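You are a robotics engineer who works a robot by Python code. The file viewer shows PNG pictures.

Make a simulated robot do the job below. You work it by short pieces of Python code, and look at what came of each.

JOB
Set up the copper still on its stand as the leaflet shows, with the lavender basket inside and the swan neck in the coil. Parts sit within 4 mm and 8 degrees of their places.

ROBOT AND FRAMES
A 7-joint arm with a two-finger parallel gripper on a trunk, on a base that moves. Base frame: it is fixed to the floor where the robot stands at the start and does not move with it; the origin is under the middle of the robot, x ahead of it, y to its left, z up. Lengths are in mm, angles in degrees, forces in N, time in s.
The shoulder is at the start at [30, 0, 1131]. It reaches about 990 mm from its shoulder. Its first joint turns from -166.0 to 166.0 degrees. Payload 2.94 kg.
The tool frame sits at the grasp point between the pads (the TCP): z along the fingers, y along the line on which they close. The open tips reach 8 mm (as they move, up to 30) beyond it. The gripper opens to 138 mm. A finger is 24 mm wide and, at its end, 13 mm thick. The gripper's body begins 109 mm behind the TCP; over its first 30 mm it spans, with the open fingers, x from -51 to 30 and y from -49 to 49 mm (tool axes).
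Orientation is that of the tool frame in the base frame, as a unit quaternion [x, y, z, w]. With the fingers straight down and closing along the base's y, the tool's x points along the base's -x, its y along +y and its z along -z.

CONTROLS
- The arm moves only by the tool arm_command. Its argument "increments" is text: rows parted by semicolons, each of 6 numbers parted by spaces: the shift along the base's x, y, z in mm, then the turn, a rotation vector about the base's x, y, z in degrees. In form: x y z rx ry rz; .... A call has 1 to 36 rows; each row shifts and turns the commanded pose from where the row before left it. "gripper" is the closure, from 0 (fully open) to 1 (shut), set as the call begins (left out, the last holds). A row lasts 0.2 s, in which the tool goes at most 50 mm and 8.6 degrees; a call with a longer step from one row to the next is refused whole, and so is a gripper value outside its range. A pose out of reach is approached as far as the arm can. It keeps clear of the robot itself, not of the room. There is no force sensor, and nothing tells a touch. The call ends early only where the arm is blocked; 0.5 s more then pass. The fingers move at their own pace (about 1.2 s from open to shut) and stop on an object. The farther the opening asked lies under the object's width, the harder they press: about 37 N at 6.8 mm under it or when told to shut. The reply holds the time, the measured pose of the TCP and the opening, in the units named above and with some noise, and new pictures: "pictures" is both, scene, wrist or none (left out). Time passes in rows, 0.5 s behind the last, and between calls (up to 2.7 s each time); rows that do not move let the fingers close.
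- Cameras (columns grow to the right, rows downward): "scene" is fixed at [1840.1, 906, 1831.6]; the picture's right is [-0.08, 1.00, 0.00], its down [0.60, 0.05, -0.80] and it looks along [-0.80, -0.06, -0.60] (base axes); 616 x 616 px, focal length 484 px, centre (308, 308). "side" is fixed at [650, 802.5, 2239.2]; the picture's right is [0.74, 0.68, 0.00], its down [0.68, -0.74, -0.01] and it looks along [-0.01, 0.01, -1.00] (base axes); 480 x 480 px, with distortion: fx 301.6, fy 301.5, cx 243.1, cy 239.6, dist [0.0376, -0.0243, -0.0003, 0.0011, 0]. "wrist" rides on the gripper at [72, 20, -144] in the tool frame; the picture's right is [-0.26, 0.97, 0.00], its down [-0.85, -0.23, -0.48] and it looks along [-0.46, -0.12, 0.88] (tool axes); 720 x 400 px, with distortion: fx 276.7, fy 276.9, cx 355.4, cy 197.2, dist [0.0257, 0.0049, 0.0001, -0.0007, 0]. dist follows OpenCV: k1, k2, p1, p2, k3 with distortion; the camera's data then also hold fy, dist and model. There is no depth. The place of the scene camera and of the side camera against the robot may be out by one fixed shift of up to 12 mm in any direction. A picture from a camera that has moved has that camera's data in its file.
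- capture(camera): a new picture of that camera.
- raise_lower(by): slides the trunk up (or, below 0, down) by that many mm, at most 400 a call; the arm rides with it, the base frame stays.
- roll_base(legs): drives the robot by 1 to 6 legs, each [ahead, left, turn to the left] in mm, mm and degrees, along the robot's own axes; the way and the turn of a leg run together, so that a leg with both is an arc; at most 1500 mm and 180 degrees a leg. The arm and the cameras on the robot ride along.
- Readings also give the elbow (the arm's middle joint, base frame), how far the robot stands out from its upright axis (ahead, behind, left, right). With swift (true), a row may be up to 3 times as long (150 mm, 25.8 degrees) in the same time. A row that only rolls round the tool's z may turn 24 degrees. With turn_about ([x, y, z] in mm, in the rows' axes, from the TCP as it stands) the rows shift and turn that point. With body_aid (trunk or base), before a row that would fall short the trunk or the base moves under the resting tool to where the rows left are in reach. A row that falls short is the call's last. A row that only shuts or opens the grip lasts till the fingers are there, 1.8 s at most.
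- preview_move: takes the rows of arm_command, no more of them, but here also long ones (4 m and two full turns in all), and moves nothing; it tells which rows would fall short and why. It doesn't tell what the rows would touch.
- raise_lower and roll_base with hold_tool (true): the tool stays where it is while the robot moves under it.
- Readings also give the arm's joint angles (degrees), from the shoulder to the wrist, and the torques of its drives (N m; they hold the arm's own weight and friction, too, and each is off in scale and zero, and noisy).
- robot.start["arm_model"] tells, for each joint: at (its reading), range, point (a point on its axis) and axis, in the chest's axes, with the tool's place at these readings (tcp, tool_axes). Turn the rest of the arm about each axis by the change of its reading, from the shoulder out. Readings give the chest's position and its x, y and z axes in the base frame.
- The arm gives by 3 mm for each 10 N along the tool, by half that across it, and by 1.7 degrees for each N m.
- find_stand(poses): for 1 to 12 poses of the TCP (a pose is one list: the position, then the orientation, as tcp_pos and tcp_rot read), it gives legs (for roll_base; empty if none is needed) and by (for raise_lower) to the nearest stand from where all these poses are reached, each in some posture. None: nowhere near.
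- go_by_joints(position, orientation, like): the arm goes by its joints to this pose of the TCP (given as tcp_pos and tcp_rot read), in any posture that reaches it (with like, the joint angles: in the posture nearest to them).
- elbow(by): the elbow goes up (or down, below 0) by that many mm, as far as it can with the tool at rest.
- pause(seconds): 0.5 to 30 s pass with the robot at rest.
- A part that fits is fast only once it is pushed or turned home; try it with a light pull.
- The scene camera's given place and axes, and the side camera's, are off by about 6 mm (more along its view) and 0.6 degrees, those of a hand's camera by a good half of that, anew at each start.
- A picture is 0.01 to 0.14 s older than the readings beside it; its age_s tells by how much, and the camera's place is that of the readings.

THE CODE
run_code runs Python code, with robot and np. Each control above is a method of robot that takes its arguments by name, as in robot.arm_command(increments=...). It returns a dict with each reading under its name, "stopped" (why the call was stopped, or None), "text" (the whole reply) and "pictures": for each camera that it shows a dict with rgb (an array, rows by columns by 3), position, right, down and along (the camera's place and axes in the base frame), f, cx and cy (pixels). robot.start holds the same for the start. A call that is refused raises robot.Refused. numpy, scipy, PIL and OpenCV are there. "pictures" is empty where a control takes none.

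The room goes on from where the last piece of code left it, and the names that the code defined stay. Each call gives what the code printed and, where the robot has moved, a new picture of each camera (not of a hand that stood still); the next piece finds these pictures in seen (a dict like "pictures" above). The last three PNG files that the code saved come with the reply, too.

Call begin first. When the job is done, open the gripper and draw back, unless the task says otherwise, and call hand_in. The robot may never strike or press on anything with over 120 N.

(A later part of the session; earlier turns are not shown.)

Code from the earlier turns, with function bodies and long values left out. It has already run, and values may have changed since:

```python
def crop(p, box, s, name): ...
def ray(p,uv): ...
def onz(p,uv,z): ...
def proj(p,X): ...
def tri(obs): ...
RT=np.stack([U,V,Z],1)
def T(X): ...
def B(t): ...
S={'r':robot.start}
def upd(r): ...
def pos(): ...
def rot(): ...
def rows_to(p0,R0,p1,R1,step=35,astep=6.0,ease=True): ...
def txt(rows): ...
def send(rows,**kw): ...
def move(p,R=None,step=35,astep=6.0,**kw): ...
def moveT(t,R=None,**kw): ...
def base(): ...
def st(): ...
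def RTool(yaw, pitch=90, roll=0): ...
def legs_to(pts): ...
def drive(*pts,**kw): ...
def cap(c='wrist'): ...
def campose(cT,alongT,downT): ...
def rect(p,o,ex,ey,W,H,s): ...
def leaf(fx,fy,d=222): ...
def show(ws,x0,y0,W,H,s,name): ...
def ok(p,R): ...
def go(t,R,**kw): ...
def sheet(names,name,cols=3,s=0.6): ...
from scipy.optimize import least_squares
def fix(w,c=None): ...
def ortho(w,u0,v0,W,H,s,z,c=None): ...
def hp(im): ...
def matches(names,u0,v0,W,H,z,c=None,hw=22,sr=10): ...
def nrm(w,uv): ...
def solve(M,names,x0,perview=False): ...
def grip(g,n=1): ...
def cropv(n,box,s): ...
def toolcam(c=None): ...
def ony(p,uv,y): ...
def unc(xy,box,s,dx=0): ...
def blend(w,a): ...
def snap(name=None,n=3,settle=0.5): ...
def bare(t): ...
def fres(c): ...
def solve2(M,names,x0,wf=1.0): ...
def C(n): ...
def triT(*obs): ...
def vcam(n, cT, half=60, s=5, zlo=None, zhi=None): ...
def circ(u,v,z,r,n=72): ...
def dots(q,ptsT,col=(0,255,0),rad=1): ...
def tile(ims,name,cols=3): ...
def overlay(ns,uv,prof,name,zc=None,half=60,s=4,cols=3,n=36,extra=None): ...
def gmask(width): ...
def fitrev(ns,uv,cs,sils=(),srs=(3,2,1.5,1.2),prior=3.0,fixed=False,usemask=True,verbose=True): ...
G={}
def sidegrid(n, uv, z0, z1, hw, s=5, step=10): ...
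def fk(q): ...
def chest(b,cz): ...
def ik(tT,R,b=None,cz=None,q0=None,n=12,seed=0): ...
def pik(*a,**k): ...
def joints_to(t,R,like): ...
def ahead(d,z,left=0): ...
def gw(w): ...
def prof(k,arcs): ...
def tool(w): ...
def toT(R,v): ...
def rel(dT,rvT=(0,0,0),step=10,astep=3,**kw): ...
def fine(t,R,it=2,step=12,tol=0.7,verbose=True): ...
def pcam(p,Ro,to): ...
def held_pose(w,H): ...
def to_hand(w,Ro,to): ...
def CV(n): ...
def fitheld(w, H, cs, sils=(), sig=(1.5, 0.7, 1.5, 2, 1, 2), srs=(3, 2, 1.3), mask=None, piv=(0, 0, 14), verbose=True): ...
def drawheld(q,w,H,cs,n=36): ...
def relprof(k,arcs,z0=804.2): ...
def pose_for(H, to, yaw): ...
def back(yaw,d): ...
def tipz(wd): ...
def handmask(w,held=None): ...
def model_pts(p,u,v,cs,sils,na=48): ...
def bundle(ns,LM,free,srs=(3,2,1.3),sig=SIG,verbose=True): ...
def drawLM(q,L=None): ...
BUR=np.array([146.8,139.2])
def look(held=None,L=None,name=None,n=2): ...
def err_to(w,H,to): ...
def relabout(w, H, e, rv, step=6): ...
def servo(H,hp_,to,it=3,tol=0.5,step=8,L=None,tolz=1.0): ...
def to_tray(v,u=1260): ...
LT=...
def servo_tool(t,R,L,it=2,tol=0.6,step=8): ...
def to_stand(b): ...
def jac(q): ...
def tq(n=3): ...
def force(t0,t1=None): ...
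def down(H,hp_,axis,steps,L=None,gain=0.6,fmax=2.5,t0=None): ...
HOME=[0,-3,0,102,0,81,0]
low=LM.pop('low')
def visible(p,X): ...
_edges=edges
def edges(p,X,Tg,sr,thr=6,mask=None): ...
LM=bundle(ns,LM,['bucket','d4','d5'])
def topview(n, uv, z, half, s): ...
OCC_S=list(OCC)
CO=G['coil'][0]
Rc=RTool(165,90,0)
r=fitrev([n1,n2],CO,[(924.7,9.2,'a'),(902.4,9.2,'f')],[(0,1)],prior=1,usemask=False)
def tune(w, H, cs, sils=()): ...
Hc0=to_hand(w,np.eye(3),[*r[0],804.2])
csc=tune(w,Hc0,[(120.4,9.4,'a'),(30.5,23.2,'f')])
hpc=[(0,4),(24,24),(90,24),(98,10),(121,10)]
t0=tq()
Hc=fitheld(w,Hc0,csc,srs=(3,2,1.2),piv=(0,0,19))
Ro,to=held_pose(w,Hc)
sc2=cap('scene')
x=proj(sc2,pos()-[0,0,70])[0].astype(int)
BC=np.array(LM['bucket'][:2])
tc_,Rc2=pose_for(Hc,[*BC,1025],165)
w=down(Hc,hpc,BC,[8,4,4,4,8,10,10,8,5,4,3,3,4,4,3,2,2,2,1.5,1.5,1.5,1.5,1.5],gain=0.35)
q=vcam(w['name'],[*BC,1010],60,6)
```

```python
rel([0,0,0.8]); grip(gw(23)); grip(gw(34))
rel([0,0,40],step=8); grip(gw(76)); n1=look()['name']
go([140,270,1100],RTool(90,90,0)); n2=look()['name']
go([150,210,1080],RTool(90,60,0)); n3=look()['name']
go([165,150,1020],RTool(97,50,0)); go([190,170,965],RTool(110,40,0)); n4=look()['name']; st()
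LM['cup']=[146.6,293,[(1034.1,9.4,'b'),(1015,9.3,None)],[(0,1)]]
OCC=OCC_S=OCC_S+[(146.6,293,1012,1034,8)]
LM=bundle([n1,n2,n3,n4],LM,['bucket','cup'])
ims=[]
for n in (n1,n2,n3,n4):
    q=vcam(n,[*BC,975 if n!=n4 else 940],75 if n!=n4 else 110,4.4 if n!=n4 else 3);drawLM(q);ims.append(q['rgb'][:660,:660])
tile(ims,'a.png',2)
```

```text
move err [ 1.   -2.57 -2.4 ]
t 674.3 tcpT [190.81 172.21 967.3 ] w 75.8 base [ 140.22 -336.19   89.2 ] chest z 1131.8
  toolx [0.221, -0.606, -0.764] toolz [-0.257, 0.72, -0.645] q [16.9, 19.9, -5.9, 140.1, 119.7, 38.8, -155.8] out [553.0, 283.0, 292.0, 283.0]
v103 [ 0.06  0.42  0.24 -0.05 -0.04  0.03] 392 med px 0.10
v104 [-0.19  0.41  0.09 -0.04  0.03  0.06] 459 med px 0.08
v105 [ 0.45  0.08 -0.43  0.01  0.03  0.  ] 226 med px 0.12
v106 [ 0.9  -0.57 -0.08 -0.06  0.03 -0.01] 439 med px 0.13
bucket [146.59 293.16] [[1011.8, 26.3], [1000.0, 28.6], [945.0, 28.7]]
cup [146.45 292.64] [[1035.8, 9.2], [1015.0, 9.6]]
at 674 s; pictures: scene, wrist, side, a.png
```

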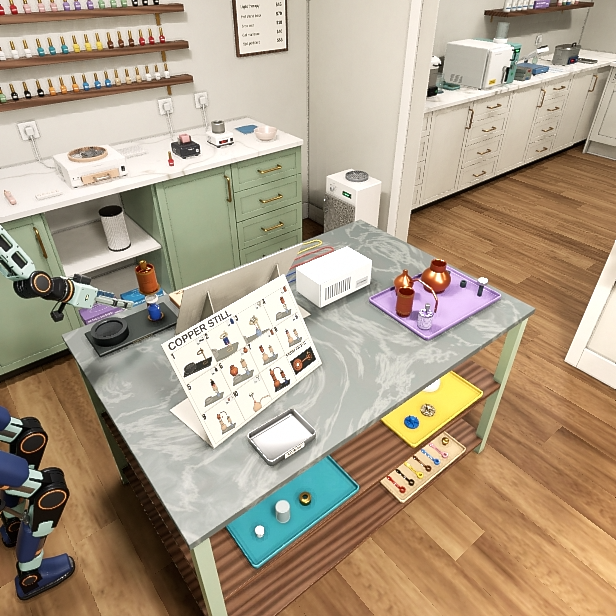

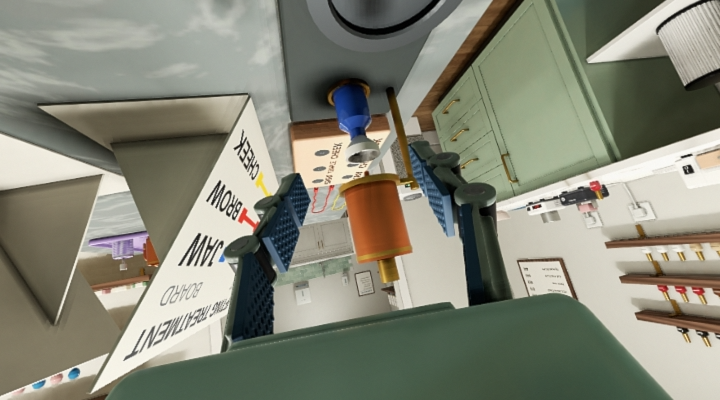

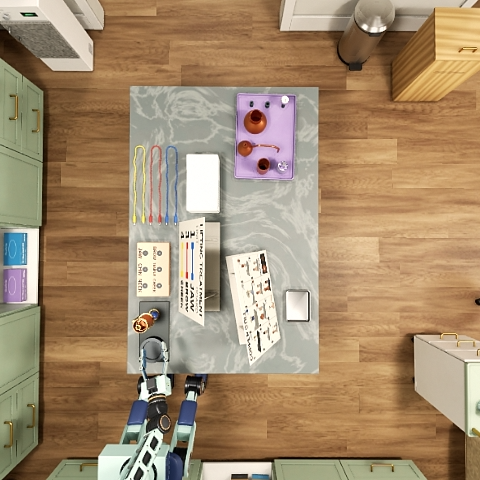

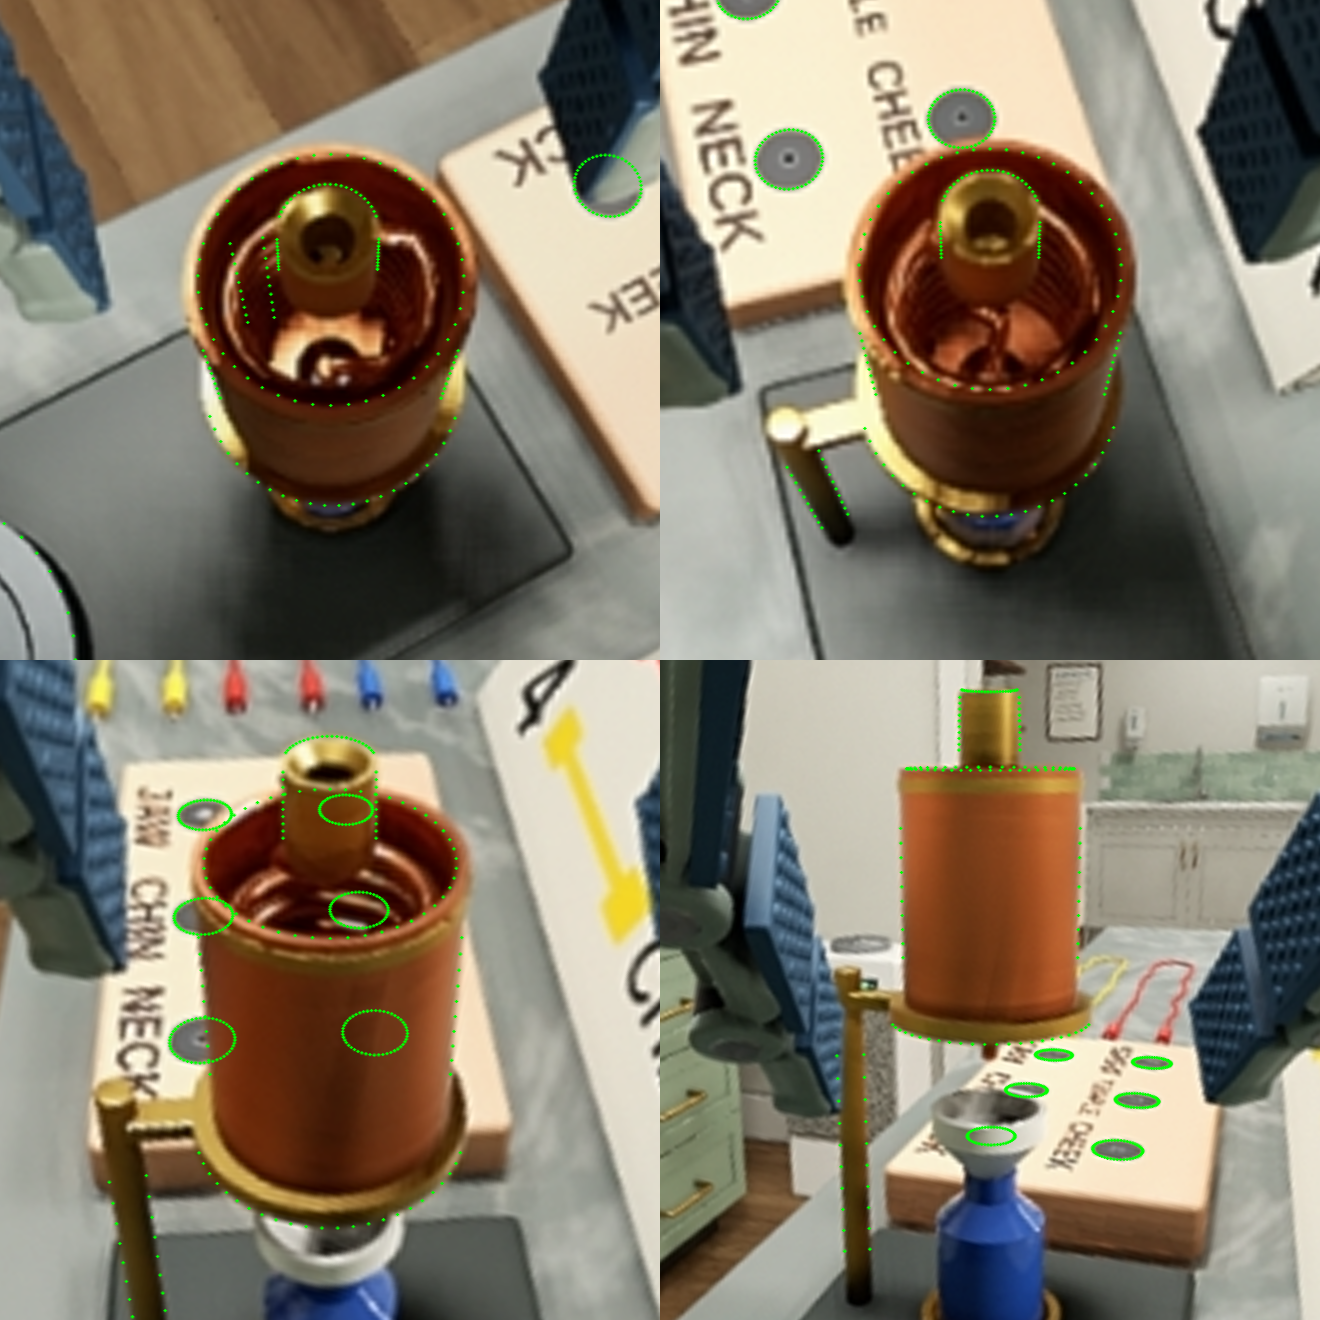

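```python
go([200,140,1080],rot()); go([220,130,1240],rot()); st()
joints_to(ahead(430,1260),RTool(90,90,0),HOME); st()
grip(gw(74))
drive((300,-420,90)); to_tray(1180,1240); OCC=[]
PO=G['pot'][0]
go([PO[0]+30,PO[1],1100],Rc); go([*PO,1000],Rc,step=25); st()
w=servo_tool([*PO,965],Rc,LT,1); n1=w['name']
w=servo_tool([*PO,919],Rc,LT,2); n2=w['name']
r=fitrev([n1,n2],PO,[(912.9,24.4,'a'),(912.5,27.6,'b'),(888,27.8,'f'),(850,53.3,'f')],prior=1,usemask=False)
overlay([n1,n2],*r,'a.png',zc=880,half=70,s=5,cols=2)
```

```text
move err [0.09 1.16 3.1 ]
t 678.6 tcpT [ 219.14  129.21 1236.9 ] w 75.8 base [ 140.14 -336.12   89.2 ] chest z 1132.2
  toolx [0.221, -0.606, -0.764] toolz [-0.257, 0.72, -0.645] q [16.4, -15.6, -12.1, 123.3, 47.8, 46.4, -76.0] out [510.0, 283.0, 292.0, 283.0]
STOPPED: the arm was blocked (arm near the robot's body); the commanded pose is now the measured one
t 679.2 tcpT [ 218.93  129.13 1236.6 ] w 75.8 base [ 140.22 -336.19   89.2 ] chest z 1132.3
  toolx [0.221, -0.606, -0.764] toolz [-0.257, 0.72, -0.645] q [16.4, -15.6, -12.2, 123.4, 47.9, 46.3, -76.2] out [510.0, 283.0, 292.0, 283.0]
base [ 295.77 -419.58   90.1 ] want (300, -420, 90)
base [ 905.84 -416.31   90.1 ] want (912, -420, 90)
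base [1325.98   -4.26  177.9 ] want (1320, 0, 180)
base [1287.3   794.37 -179.5 ] want (1290, 800, 180)
base [1236.98 1183.19  179.9 ] want (1240, 1180, 180)
STOPPED: stopped in row 1: the arm was blocked (arm near the robot's body); the commanded pose is now the measured one
move err [ -42.16 -140.21 -137.3 ]
STOPPED: stopped in row 1: the arm was blocked (arm near the robot's body); the commanded pose is now the measured one
move err [ -64.17 -160.69 -237.4 ]
t 706.5 tcpT [ 771.54 1259.71 1237.4 ] w 73.8 base [1236.97 1183.48  179.9 ] chest z 1133.4
  toolx [0.603, 0.227, -0.765] toolz [-0.717, -0.265, -0.644] q [16.4, -15.6, -12.2, 123.4, 47.9, 46.3, -76.2] out [510.0, 283.0, 292.0, 283.0]
  tool at [ 772.22 1259.6  1236.6 ] err [-156.94  -74.19 -271.6 ] [  2.22 -50.63 -33.23] pv [-0.02 -0.19  0.05] tq [0.42, -4.85, 0.33, -7.56, 1.13, -0.48, -0.02]
STOPPED: stopped in row 1: the arm was blocked (arm near the robot's body); the commanded pose is now the measured one
  tool at [ 772.2  1259.59 1236.6 ] err [-156.93  -74.18 -317.6 ] [  2.21 -50.63 -33.23] pv [-0.02 -0.19  0.06] tq [0.39, -4.85, 0.28, -7.59, 1.1, -0.45, -0.02]
STOPPED: stopped in row 1: the arm was blocked (arm near the robot's body); the commanded pose is now the measured one
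uv [ 615.86 1186.07] z,r [[912.8, 24.9], [912.7, 24.9], [888.0, 27.8], [850.0, 53.3]] med px 0.16
at 709 s; pictures: scene, wrist, side, a.png
```

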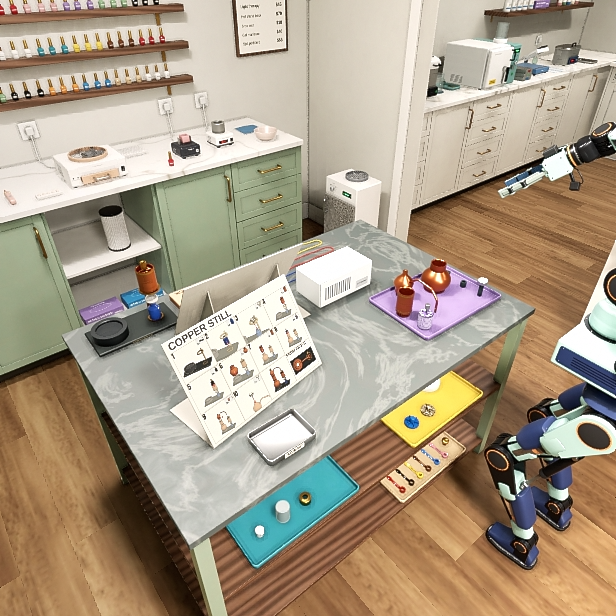

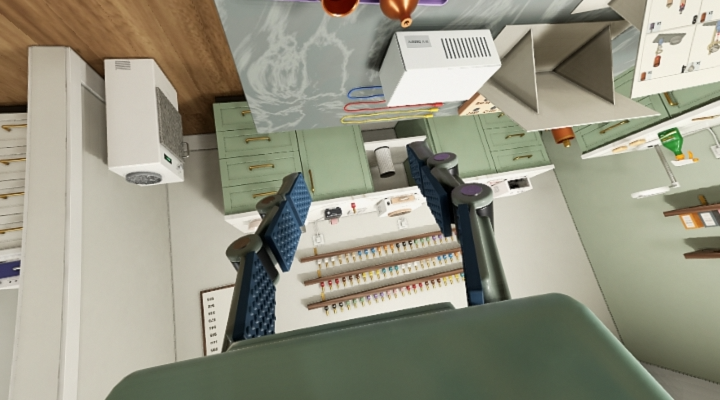

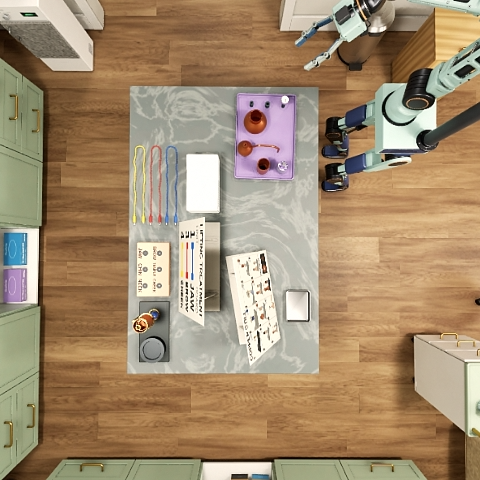

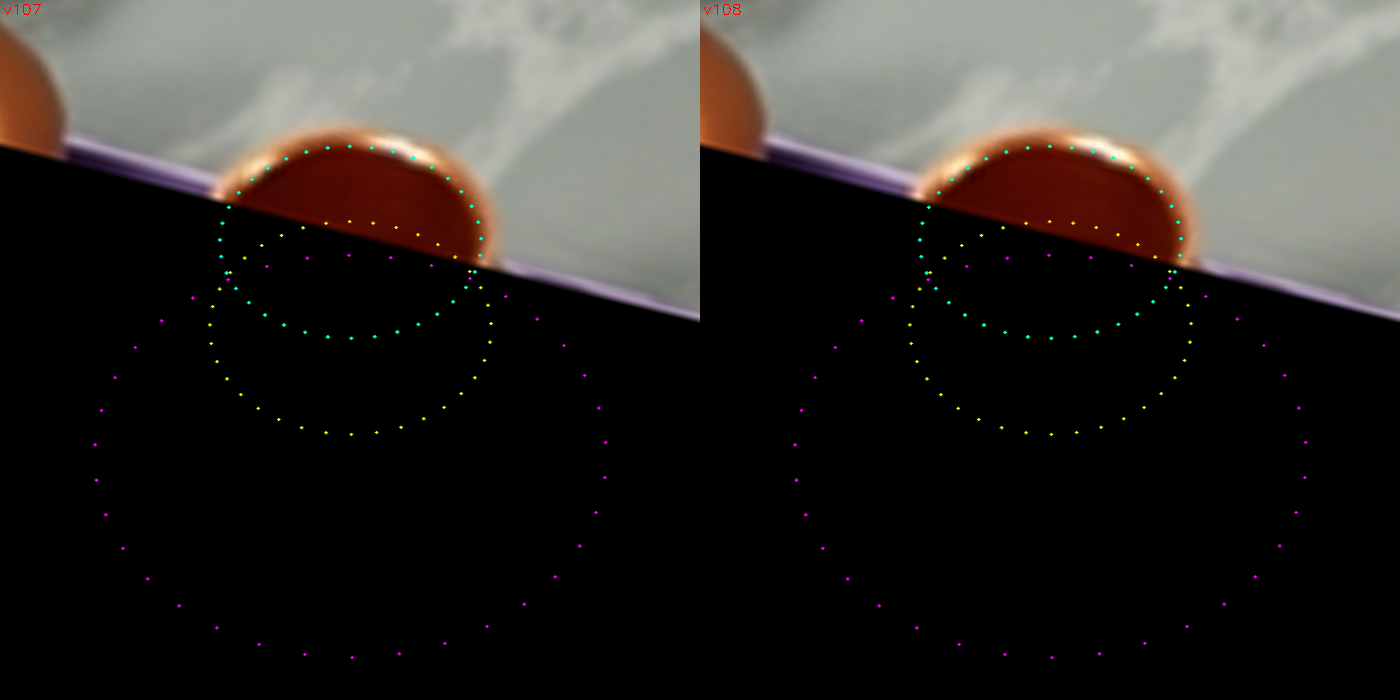

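```python
class Stop(Exception): pass
def upd(r):
    S['r']=r
    if r.get('stopped'): raise Stop(r['stopped'])
    return r
def go(t,R,**kw):
    if not ok(B(t),R): raise Stop('preview')
    moveT(t,R,**kw); return True
print(S['r']['text'])
d=RT@np.array([-10.,0,0])
print(robot.preview_move(increments=txt([np.r_[d,0,0,0]]*6))['text'])
try:
    rel([-60,0,0],step=10)
except Stop as e: print('stop',e)
st()
```

```text
time_s: 708.7
tcp_pos: [377.8, 1429.9, 1237.4]
tcp_rot: [0.772, 0.476, -0.36, 0.22]
width: 73.8
joint angles: [16.4, -15.6, -12.2, 123.4, 47.9, 46.3, -76.2]
joint torques: [0.31, -4.98, 0.24, -7.64, 1.1, -0.48, 0.01]
elbow: [802.5, 1707.2, 1484.0]
joints allow a turn about the tool's z of: [0.0, -190.0]
trunk travel left (down, up): [-352.0, 101.0]
robot x, y, heading: [771.1, 1690.2, -137.3]
stands out: [510.0, 283.0, 292.0, 283.0]
chest position: [769.8, 1689.9, 1133.4]
chest axes: [[-0.7371, -0.6757, 0.0], [0.6757, -0.7371, 0.0], [0.0, 0.0, 1.0]]
stopped in row 1: the arm was blocked (arm near the robot's body); the commanded pose is now the measured one
every row is in reach
t 710.6 tcpT [ 710.63 1259.28 1236.9 ] w 73.8 base [1236.97 1183.48  179.9 ] chest z 1133.4
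  toolx [0.603, 0.227, -0.765] toolz [-0.717, -0.265, -0.644] q [14.2, -6.4, -10.8, 115.4, 50.1, 43.9, -75.1] out [572.0, 283.0, 292.0, 283.0]
at 711 s; pictures: scene, wrist, side
```

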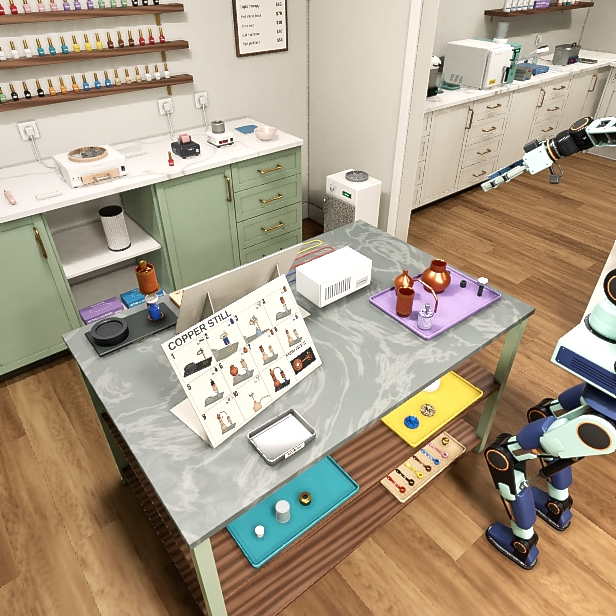

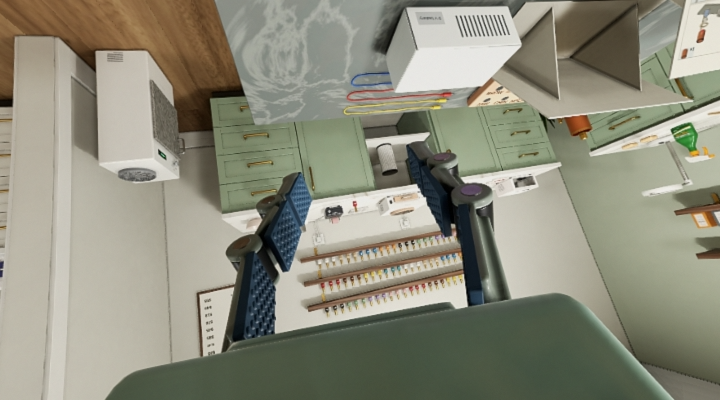

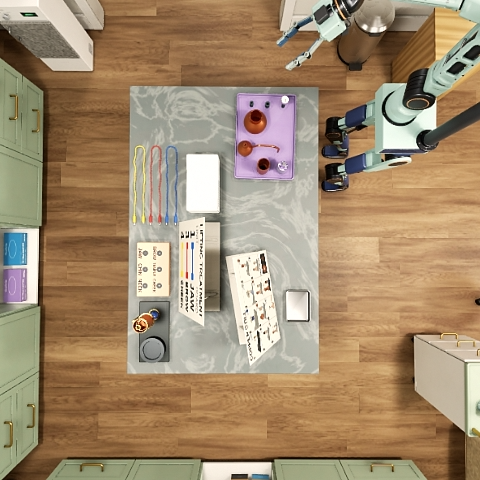

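```python
rel([-50,-20,0],step=15)
joints_to([680,1185,1200],Rc,[0,20,0,75,0,85,15]); st()
go([*PO,1000],Rc,step=30); st()
w=servo_tool([*PO,965],Rc,LT,1); n1=w['name']
w=servo_tool([*PO,919],Rc,LT,2); n2=w['name']
r=fitrev([n1,n2],PO,[(912.9,24.4,'a'),(912.5,27.6,'b'),(888,27.8,'f'),(850,53.3,'f')],prior=1,usemask=False)
overlay([n1,n2],*r,'a.png',zc=880,half=70,s=5,cols=2)
```

```text
t 714.1 tcpT [ 679.04 1184.54 1200.7 ] w 73.8 base [1236.97 1183.48  179.9 ] chest z 1133.6
  toolx [0.966, -0.257, 0.002] toolz [0.003, 0.001, -1.0] q [0.0, 23.8, 0.2, 67.7, -0.2, 88.5, 14.9] out [611.0, 283.0, 292.0, 283.0]
move err [-0.27 -1.29  2.9 ]
t 716.8 tcpT [ 616.35 1186.17  997.1 ] w 73.8 base [1236.97 1183.48  179.9 ] chest z 1133.6
  toolx [0.966, -0.257, 0.002] toolz [0.003, 0.001, -1.0] q [-0.1, 40.5, 0.0, 74.0, -0.1, 65.7, 14.7] out [675.0, 283.0, 292.0, 283.0]
  tool at [ 615.68 1186.69  998.27] err [ -0.41  -1.29 -33.27] [-0.03  0.11 -0.06] pv [-0.33  1.05 -0.07] tq [0.45, -17.23, -0.2, -6.54, -0.03, -0.03, -0.01]
  tool at [ 615.23 1183.93  965.04] err [ 0.04  1.47 -0.04] [-0.03  0.15 -0.05] pv [ 0.06 -0.07 -0.05] tq [0.39, -17.37, -0.12, -6.4, -0.04, 0.01, -0.03]
  tool at [ 615.21 1183.93  965.13] err [  0.07   1.48 -46.13] [-0.03  0.14 -0.05] pv [ 0.   -0.08 -0.04] tq [0.37, -17.06, -0.13, -6.41, -0.07, 0.0, -0.02]
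  tool at [ 616.01 1185.93  920.36] err [-0.74 -0.53 -1.36] [-0.06  0.14 -0.07] pv [0.28 0.32 0.68] tq [0.34, -17.63, -0.12, -6.14, -0.02, 0.0, -0.03]
  tool at [ 615.29 1185.1   918.35] err [-0.02  0.3   0.65] [-0.04  0.16 -0.08] pv [-0.3   0.4   0.12] tq [0.37, -17.74, -0.09, -6.0, -0.04, -0.03, -0.03]
uv [ 615.08 1185.36] z,r [[912.2, 24.3], [913.2, 28.2], [888.1, 27.9], [847.1, 53.3]] med px 0.12
at 723 s; pictures: scene, wrist, side, a.png
```

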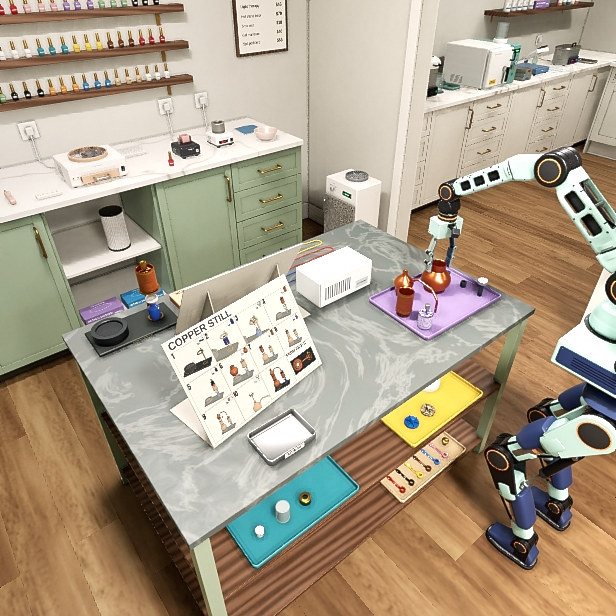

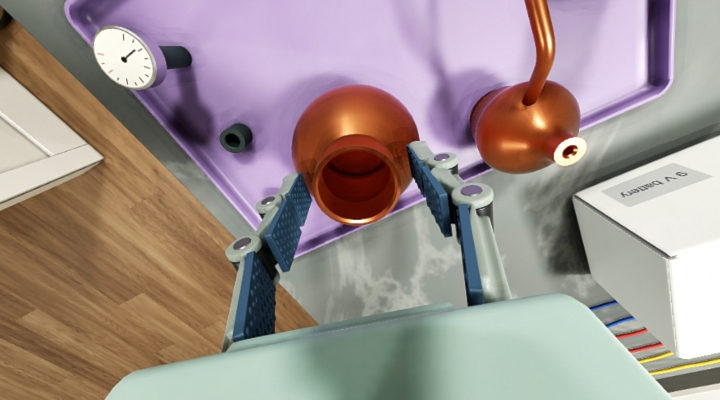

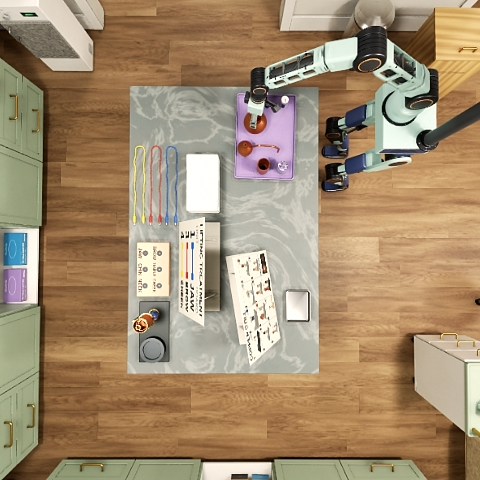

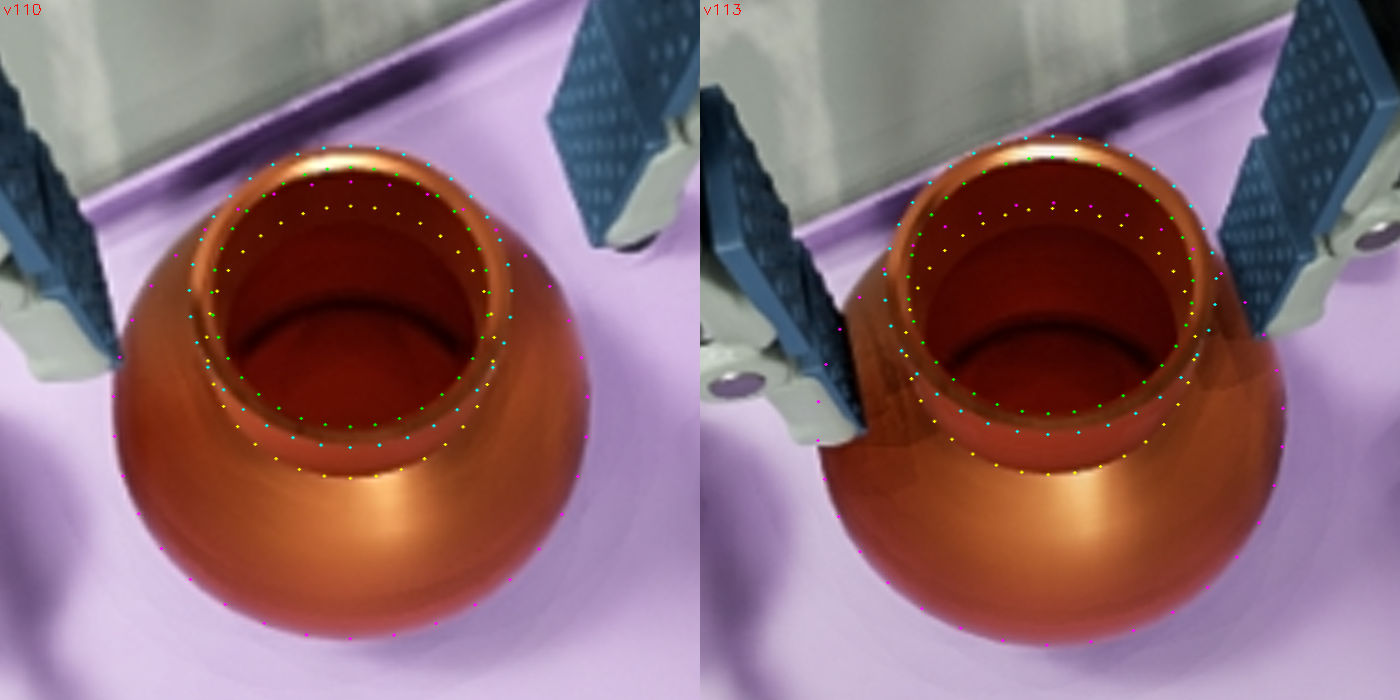

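```python
Hp0=to_hand(w,np.eye(3),[*r[0],804.2]);print(Hp0[1])
csp=tune(w,Hp0,[(108.2,24.3,'a'),(83.9,27.9,'f'),(42.9,53.3,'f')]); hpp=[(0,39),(25,51),(45,54),(65,47),(84,28),(109,28)]
grip(gw(61));grip(gw(47));print(S['r']['width']); t0=tq()
del LT['pot']
rel([0,0,30],step=6); w=look((Hp0,hpp),LT); print(force(t0))
Hp=fitheld(w,Hp0,csp,srs=(2,1.2),piv=(0,0,17)); Ro,to=held_pose(w,Hp);print(to,Ro[:,2]*57.3)
go([*PO,1080],Rc); go(ahead(430,1280),RTool(180,90,0))
to_stand((170,-370,90)); OCC=list(OCC_S)
tp,Rp2=pose_for(Hp,[*BUR,860],165);print(tp)
go(tp+[0,-15,200],Rp2); go(tp+[0,0,25],Rp2,step=25); st()
w=servo(Hp,hpp,[*BUR,865],1)
H2=fitheld(w,Hp,csp,srs=(2,1.2),piv=(0,0,17))
w=servo(Hp,hpp,[*BUR,854],1,step=6)
q=vcam(w['name'],[*BUR,880],90,4.5);drawLM(q);drawheld(q,w,Hp,csp);tile([q['rgb']],'a.png',1)
```

```text
[ -0.56  -0.04 114.15]
tuned [(108.2, 24.3, 'a'), (83.9, 27.89, 'f'), (42.9, 53.34, 'f')]
55.6
[ 0.23 -0.79 -3.18]
held change [-0.02  0.45  0.2  -0.13  0.08 -0.02] +- [0.13 0.07 0.32 0.16 0.18 2.  ] med px 0.09 95
[ 614.79 1185.77  834.15] [-0.04  0.12 57.3 ]
base [1287.84  800.55  179.3 ] want (1290, 800, 180)
base [1322.89   11.55 -179.7 ] want (1320, 0, 180)
base [ 888.23 -405.6    86.2 ] want (912, -420, 90)
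base [ 175.62 -373.6    90.1 ] want (170, -370, 90)
[147.15 139.32 974.35]
t 761.8 tcpT [ 148.46  138.24 1000.1 ] w 55.6 base [ 175.48 -373.61   90.1 ] chest z 1132.4
  toolx [0.965, -0.263, 0.004] toolz [0.007, 0.008, -1.0] q [2.6, 24.1, 7.9, 101.6, -4.4, 54.2, -67.8] out [566.0, 283.0, 292.0, 283.0]
  part at [148.05 138.79 886.6 ] err [ -1.25   0.41 -21.6 ] tilt [-0.12  0.15] pv [-0.22  0.77 -1.23] w 55.6
  part at [146.96 140.31 863.49] err [-0.16 -1.11  1.51] tilt [-0.21  0.25] pv [-0.16  0.72 -0.1 ] w 55.6
held change [ 0.06  0.01 -0.1  -0.07  0.4  -0.01] +- [0.14 0.08 0.32 0.19 0.19 2.  ] med px 0.13 96
  part at [147.03 139.77 864.72] err [ -0.23  -0.57 -10.72] tilt [-0.12  0.15] pv [-0.31  0.85 -1.26] w 55.6
  part at [146.7  140.2  854.05] err [ 0.1  -1.   -0.05] tilt [-0.16  0.22] pv [-0.31  0.56 -0.64] w 55.6
at 766 s; pictures: scene, wrist, side, a.png
```

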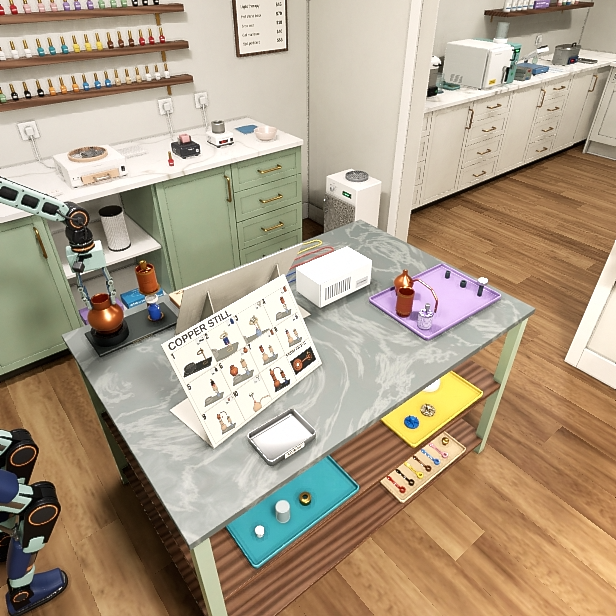

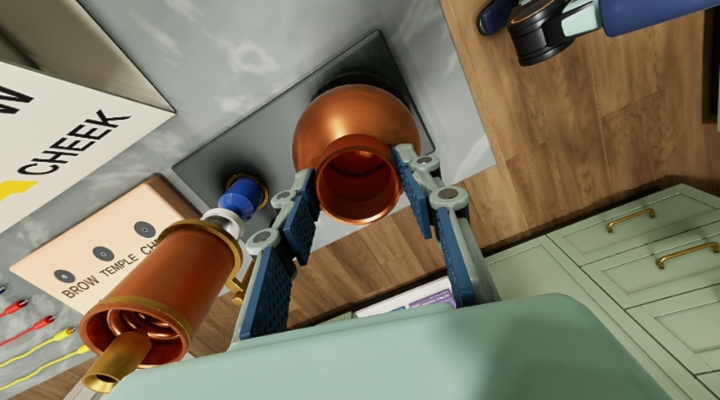

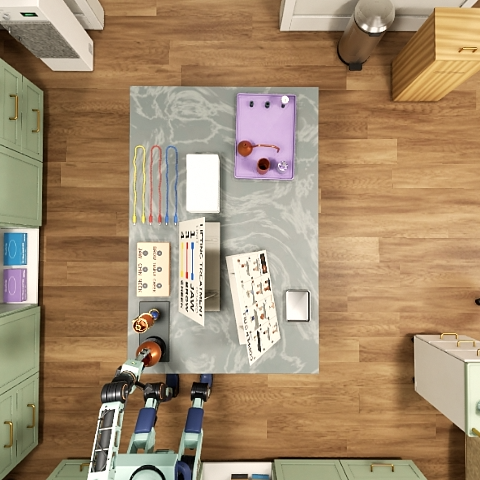

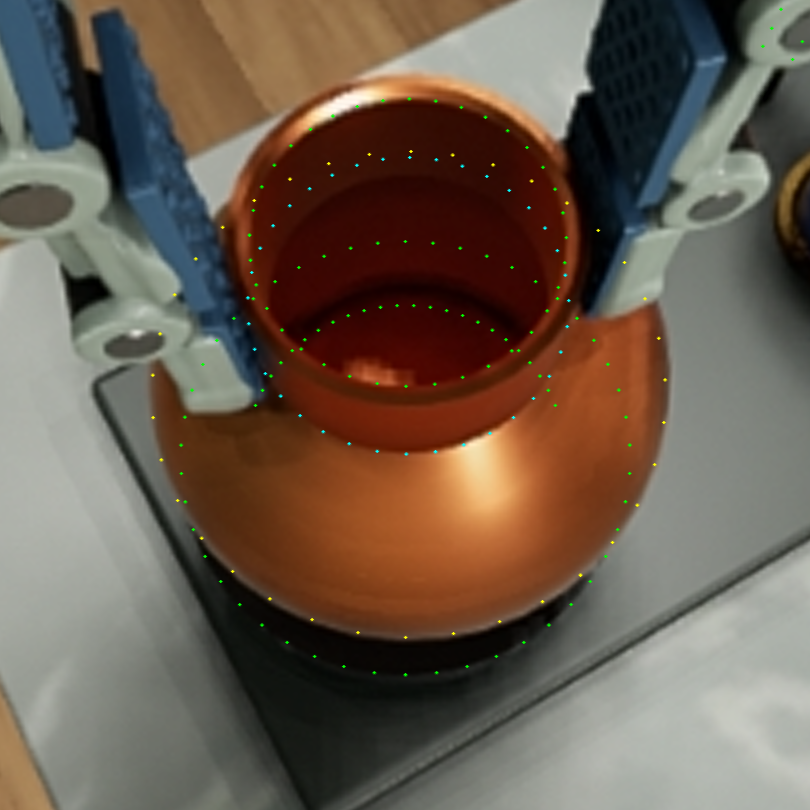

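```python
burner=LM.pop('burner'); LM['low']=low
OCC=OCC_S=OCC_S+[(146.4,293.3,817,860,18.5),(146.2,293.4,885,899,20)]
w=down(Hp,hpp,BUR+[0,-0.3],[3,2,2,2,2,1.5,1,1,1,1,1],gain=0.4,fmax=4.5)
H2=fitheld(w,Hp,csp,srs=(2,1.2),piv=(0,0,17))
```

```text
part at [146.71 140.24 853.96] err [ 0.09 -1.34] tilt [-0.18  0.24] F [ 0.1 -0.1  0.3] w 55.6
  part at [146.29 139.45 851.24] err [ 0.51 -0.55] tilt [-0.16  0.27] F [0.1 0.  0.2] w 55.6
  part at [147.05 138.78 848.93] err [-0.25  0.12] tilt [-0.16  0.24] F [ 0.2 -0.  -0. ] w 55.6
  part at [146.   138.69 846.51] err [0.8  0.21] tilt [-0.15  0.23] F [0.1 0.  0. ] w 55.6
  part at [147.42 138.87 843.99] err [-0.62  0.03] tilt [-0.18  0.26] F [-0.   0.2  0. ] w 55.6
  part at [146.63 138.7  842.3 ] err [0.17 0.2 ] tilt [-0.17  0.24] F [0.1 0.  0.2] w 55.6
  part at [146.8  138.5  841.21] err [-0.   0.4] tilt [-0.15  0.2 ] F [0.1 0.1 0.3] w 55.6
  part at [147.63 137.89 841.3 ] err [-0.83  1.01] tilt [-0.15  0.18] F [-0.3  0.5  0.8] w 55.6
  part at [147.43 138.21 841.33] err [-0.63  0.69] tilt [-0.04  0.21] F [ 0.3 -0.3  1.5] w 55.6
  part at [147.41 139.5  840.96] err [-0.61 -0.6 ] tilt [0.11 0.18] F [ 0.8 -1.3  3.9] w 55.6
  part at [147.46 139.46 840.95] err [-0.66 -0.56] tilt [0.11 0.15] F [ 0.7 -0.6  5.8] w 55.6
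held change [ 0.07 -0.01 -0.11 -0.07  0.38 -0.01] +- [0.14 0.08 0.32 0.19 0.18 2.  ] med px 0.13 95
at 777 s; pictures: scene, wrist, side
```

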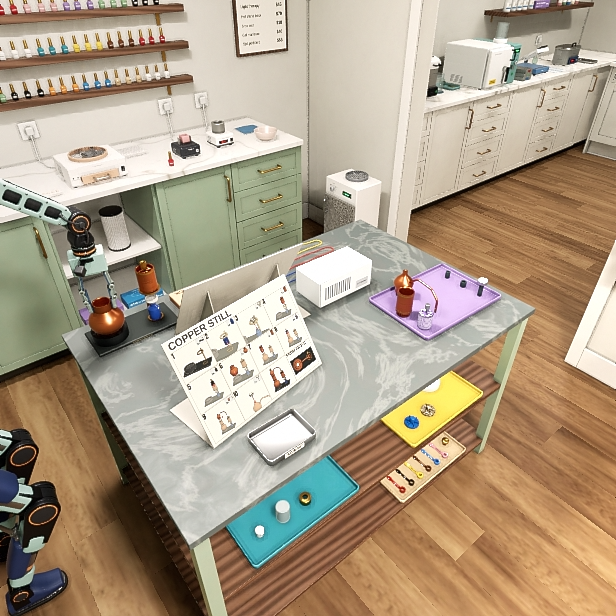

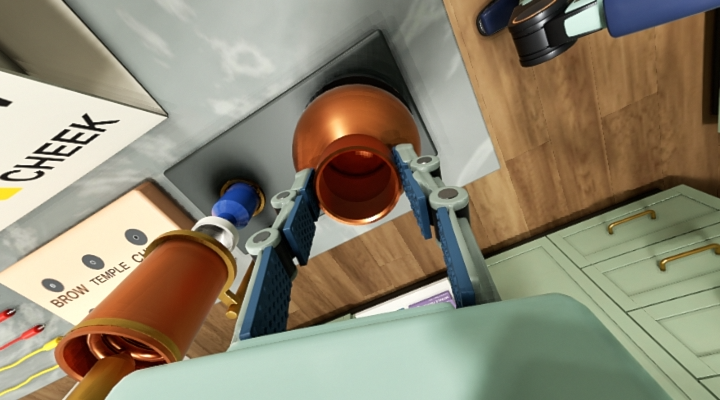

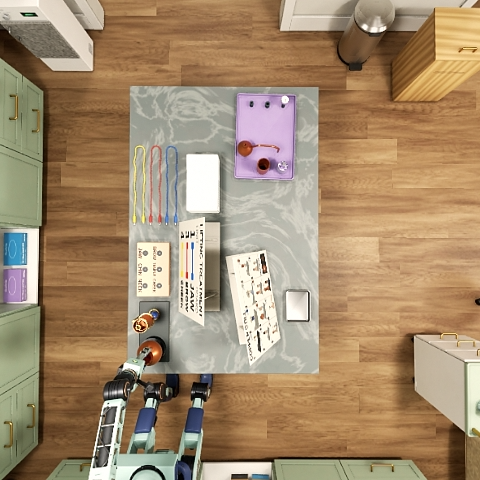

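```python
rel([0,0,0.6]); grip(gw(61)); grip(gw(78))
OCC=OCC_S=OCC_S+[(147,139,860,905,51),(147,139,905,949,27)]
LM['burner']=[146.8,139.19,[(847.8,55.9,'f')],[]]
n0=look()['name']
rel([0,0,45],step=10); n1=look()['name']
go([150,130,1040],RTool(90,90,0)); n2=look()['name']
go([160,100,1020],RTool(95,65,0)); n3=look()['name']; st()
LM['pot']=[147.2,139.3,[(949,24.3,'a'),(946,27.8,None),(927,27.8,None)],[(1,2)]]
LM=bundle([n0,n1,n2,n3],LM,['pot'])
ims=[]
for n in (n0,n1,n2,n3):
    q=vcam(n,[*BUR,910],80,4);drawLM(q);ims.append(q['rgb'])
tile(ims,'a.png',2)
```

```text
t 787.8 tcpT [ 159.77   99.83 1019.8 ] w 78.3 base [ 175.48 -373.61   90.1 ] chest z 1132.0
  toolx [0.071, -0.903, -0.423] toolz [-0.035, 0.422, -0.906] q [-5.8, 3.6, -4.5, 131.2, 5.2, 20.2, -7.9] out [500.0, 283.0, 292.0, 283.0]
v130 [-0.21  1.02 -0.61  0.06 -0.07  0.06] 287 med px 0.12
v131 [ 0.22  0.77 -1.51  0.03  0.07  0.03] 340 med px 0.13
v132 [ 0.55 -0.05  0.07 -0.01  0.01 -0.01] 183 med px 0.17
v133 [ 0.03  0.3  -0.98  0.01  0.03 -0.01] 312 med px 0.18
pot [146.65 139.96] [[948.3, 24.4], [946.2, 27.9], [926.9, 26.1]]
at 788 s; pictures: scene, wrist, side, a.png
```

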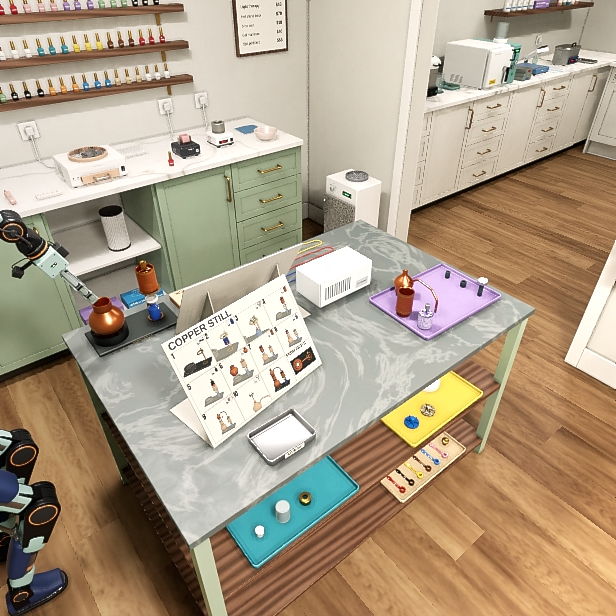

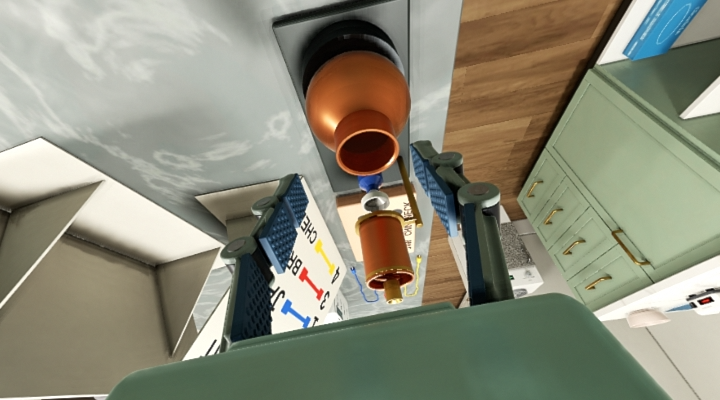

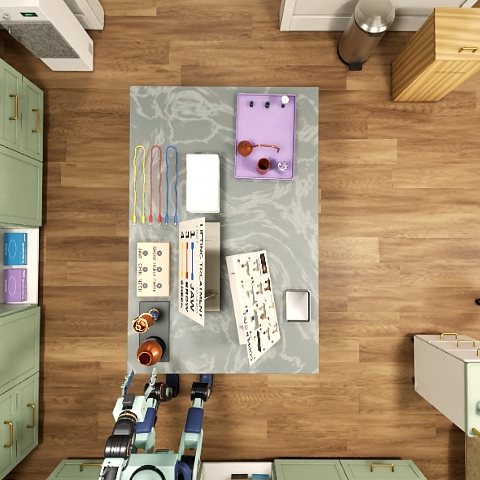

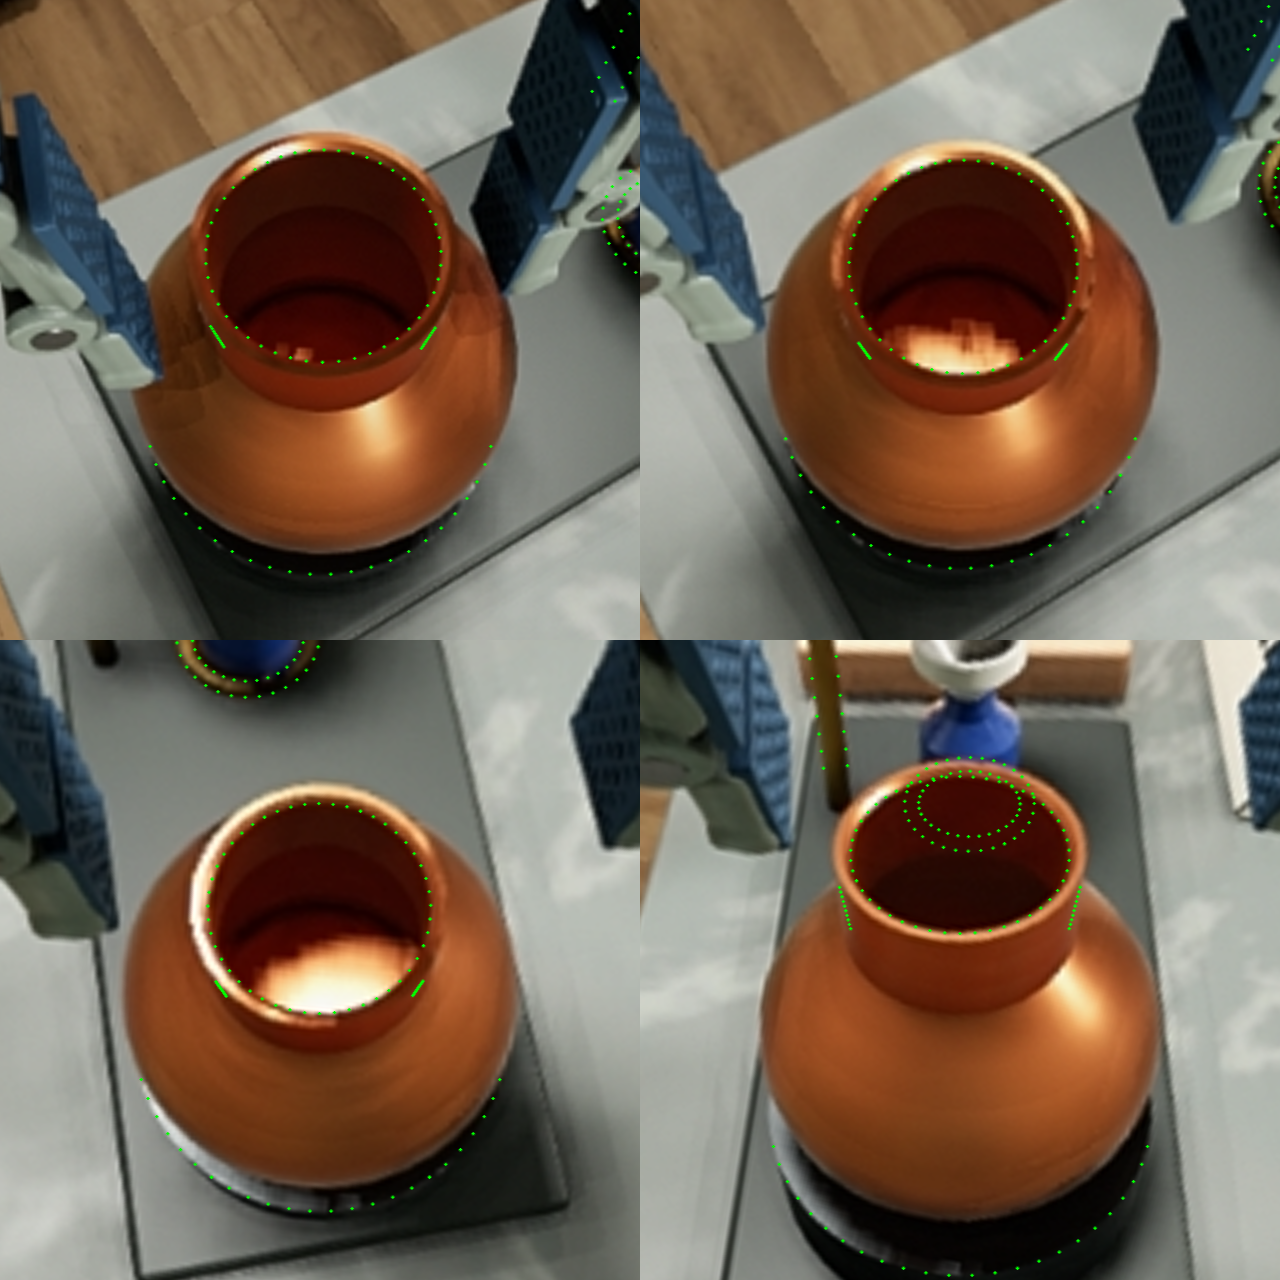

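```python
LM['pot']=[146.65,139.96,[(948.3,24.4,'a'),(924,27.9,'f'),(883,53.3,'f')],[]]
OCC=OCC_S=OCC_S[:-2]+[(147,139.5,860,905,52),(147,139.5,905,949,27)]
LM=bundle([n0,n1,n2],LM,['pot'])
go([170,110,1130],RTool(90,85,0)); go(ahead(450,1260),RTool(90,90,0)); st(); grip(gw(74))
drive((300,-420,90)); to_tray(800,1240); drive((1240,980,180)); OCC=[]
CL=G['column'][0]
go([CL[0]+30,CL[1],1100],Rc); go([*CL,990],Rc,step=25); st()
w=servo_tool([*CL,950],Rc,LT,1); n1=w['name']
w=servo_tool([*CL,896],Rc,LT,2); n2=w['name']
r=fitrev([n1,n2],CL,[(897.7,24.4,'a'),(818,28,'f')],prior=1,usemask=False)
overlay([n1,n2],*r,'a.png',zc=860,half=60,s=5.5,cols=2)
```

```text
v130 [-0.16  1.01 -0.64  0.05 -0.07  0.07] 314 med px 0.11
v131 [ 0.22  0.75 -1.46  0.03  0.07  0.03] 371 med px 0.14
v132 [ 0.39  0.03  0.02  0.    0.02 -0.01] 210 med px 0.17
pot [146.86 139.84] [[948.9, 24.3], [923.9, 27.7], [880.2, 53.7]]
move err [-2.62 -3.06  3.8 ]
t 791.3 tcpT [ 178.7    76.85 1256.2 ] w 78.3 base [ 175.48 -373.61   90.1 ] chest z 1132.0
  toolx [-0.01, -1.0, -0.008] toolz [-0.001, 0.008, -1.0] q [-5.1, 5.8, -5.9, 82.9, 0.6, 90.9, -0.4] out [501.0, 283.0, 292.0, 283.0]
base [ 299.9  -425.72   89.9 ] want (300, -420, 90)
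base [ 922.08 -417.32   89.8 ] want (912, -420, 90)
base [1319.9     6.55 -179.6 ] want (1320, 0, 180)
base [1297.67  811.75  179.1 ] want (1290, 800, 180)
base [1244.49  976.57 -179.8 ] want (1240, 980, 180)
move err [ 1.34 -4.43 -0.7 ]
t 819.6 tcpT [647.18 976.62 990.  ] w 74.2 base [1244.42  976.78 -179.8 ] chest z 1132.4
  toolx [0.966, -0.259, 0.004] toolz [0.004, -0.0, -1.0] q [-4.1, 37.2, -6.4, 81.5, 4.4, 61.7, 12.0] out [651.0, 283.0, 292.0, 283.0]
  tool at [646.62 976.17 990.06] err [  3.11   0.66 -40.06] [ 0.01  0.05 -0.04] pv [0.43 0.58 0.03] tq [0.33, -16.21, -0.99, -6.32, -0.05, -0.04, -0.03]
  tool at [650.39 974.86 949.59] err [-0.66  1.98  0.41] [ 0.    0.1  -0.05] pv [-0.24  0.24  0.37] tq [0.34, -16.38, -1.11, -6.14, -0.04, 0.02, -0.05]
  tool at [650.4  974.88 949.66] err [ -0.67   1.95 -53.66] [ 0.01  0.1  -0.06] pv [-0.29  0.22  0.4 ] tq [0.41, -16.34, -1.04, -6.24, -0.05, 0.0, 0.0]
  tool at [649.06 977.45 896.02] err [ 0.68 -0.61 -0.02] [-0.03  0.09 -0.06] pv [0.23 0.49 0.07] tq [0.27, -17.03, -1.04, -5.73, -0.03, 0.0, -0.03]
  tool at [649.86 976.72 896.14] err [-0.13  0.11 -0.14] [-0.02  0.09 -0.07] pv [-0.6   0.55  0.8 ] tq [0.48, -16.66, -1.1, -5.86, -0.03, 0.0, -0.04]
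uv [649.67 976.91] z,r [[897.5, 24.4], [818.2, 28.0]] med px 0.11
at 826 s; pictures: scene, wrist, side, a.png
```

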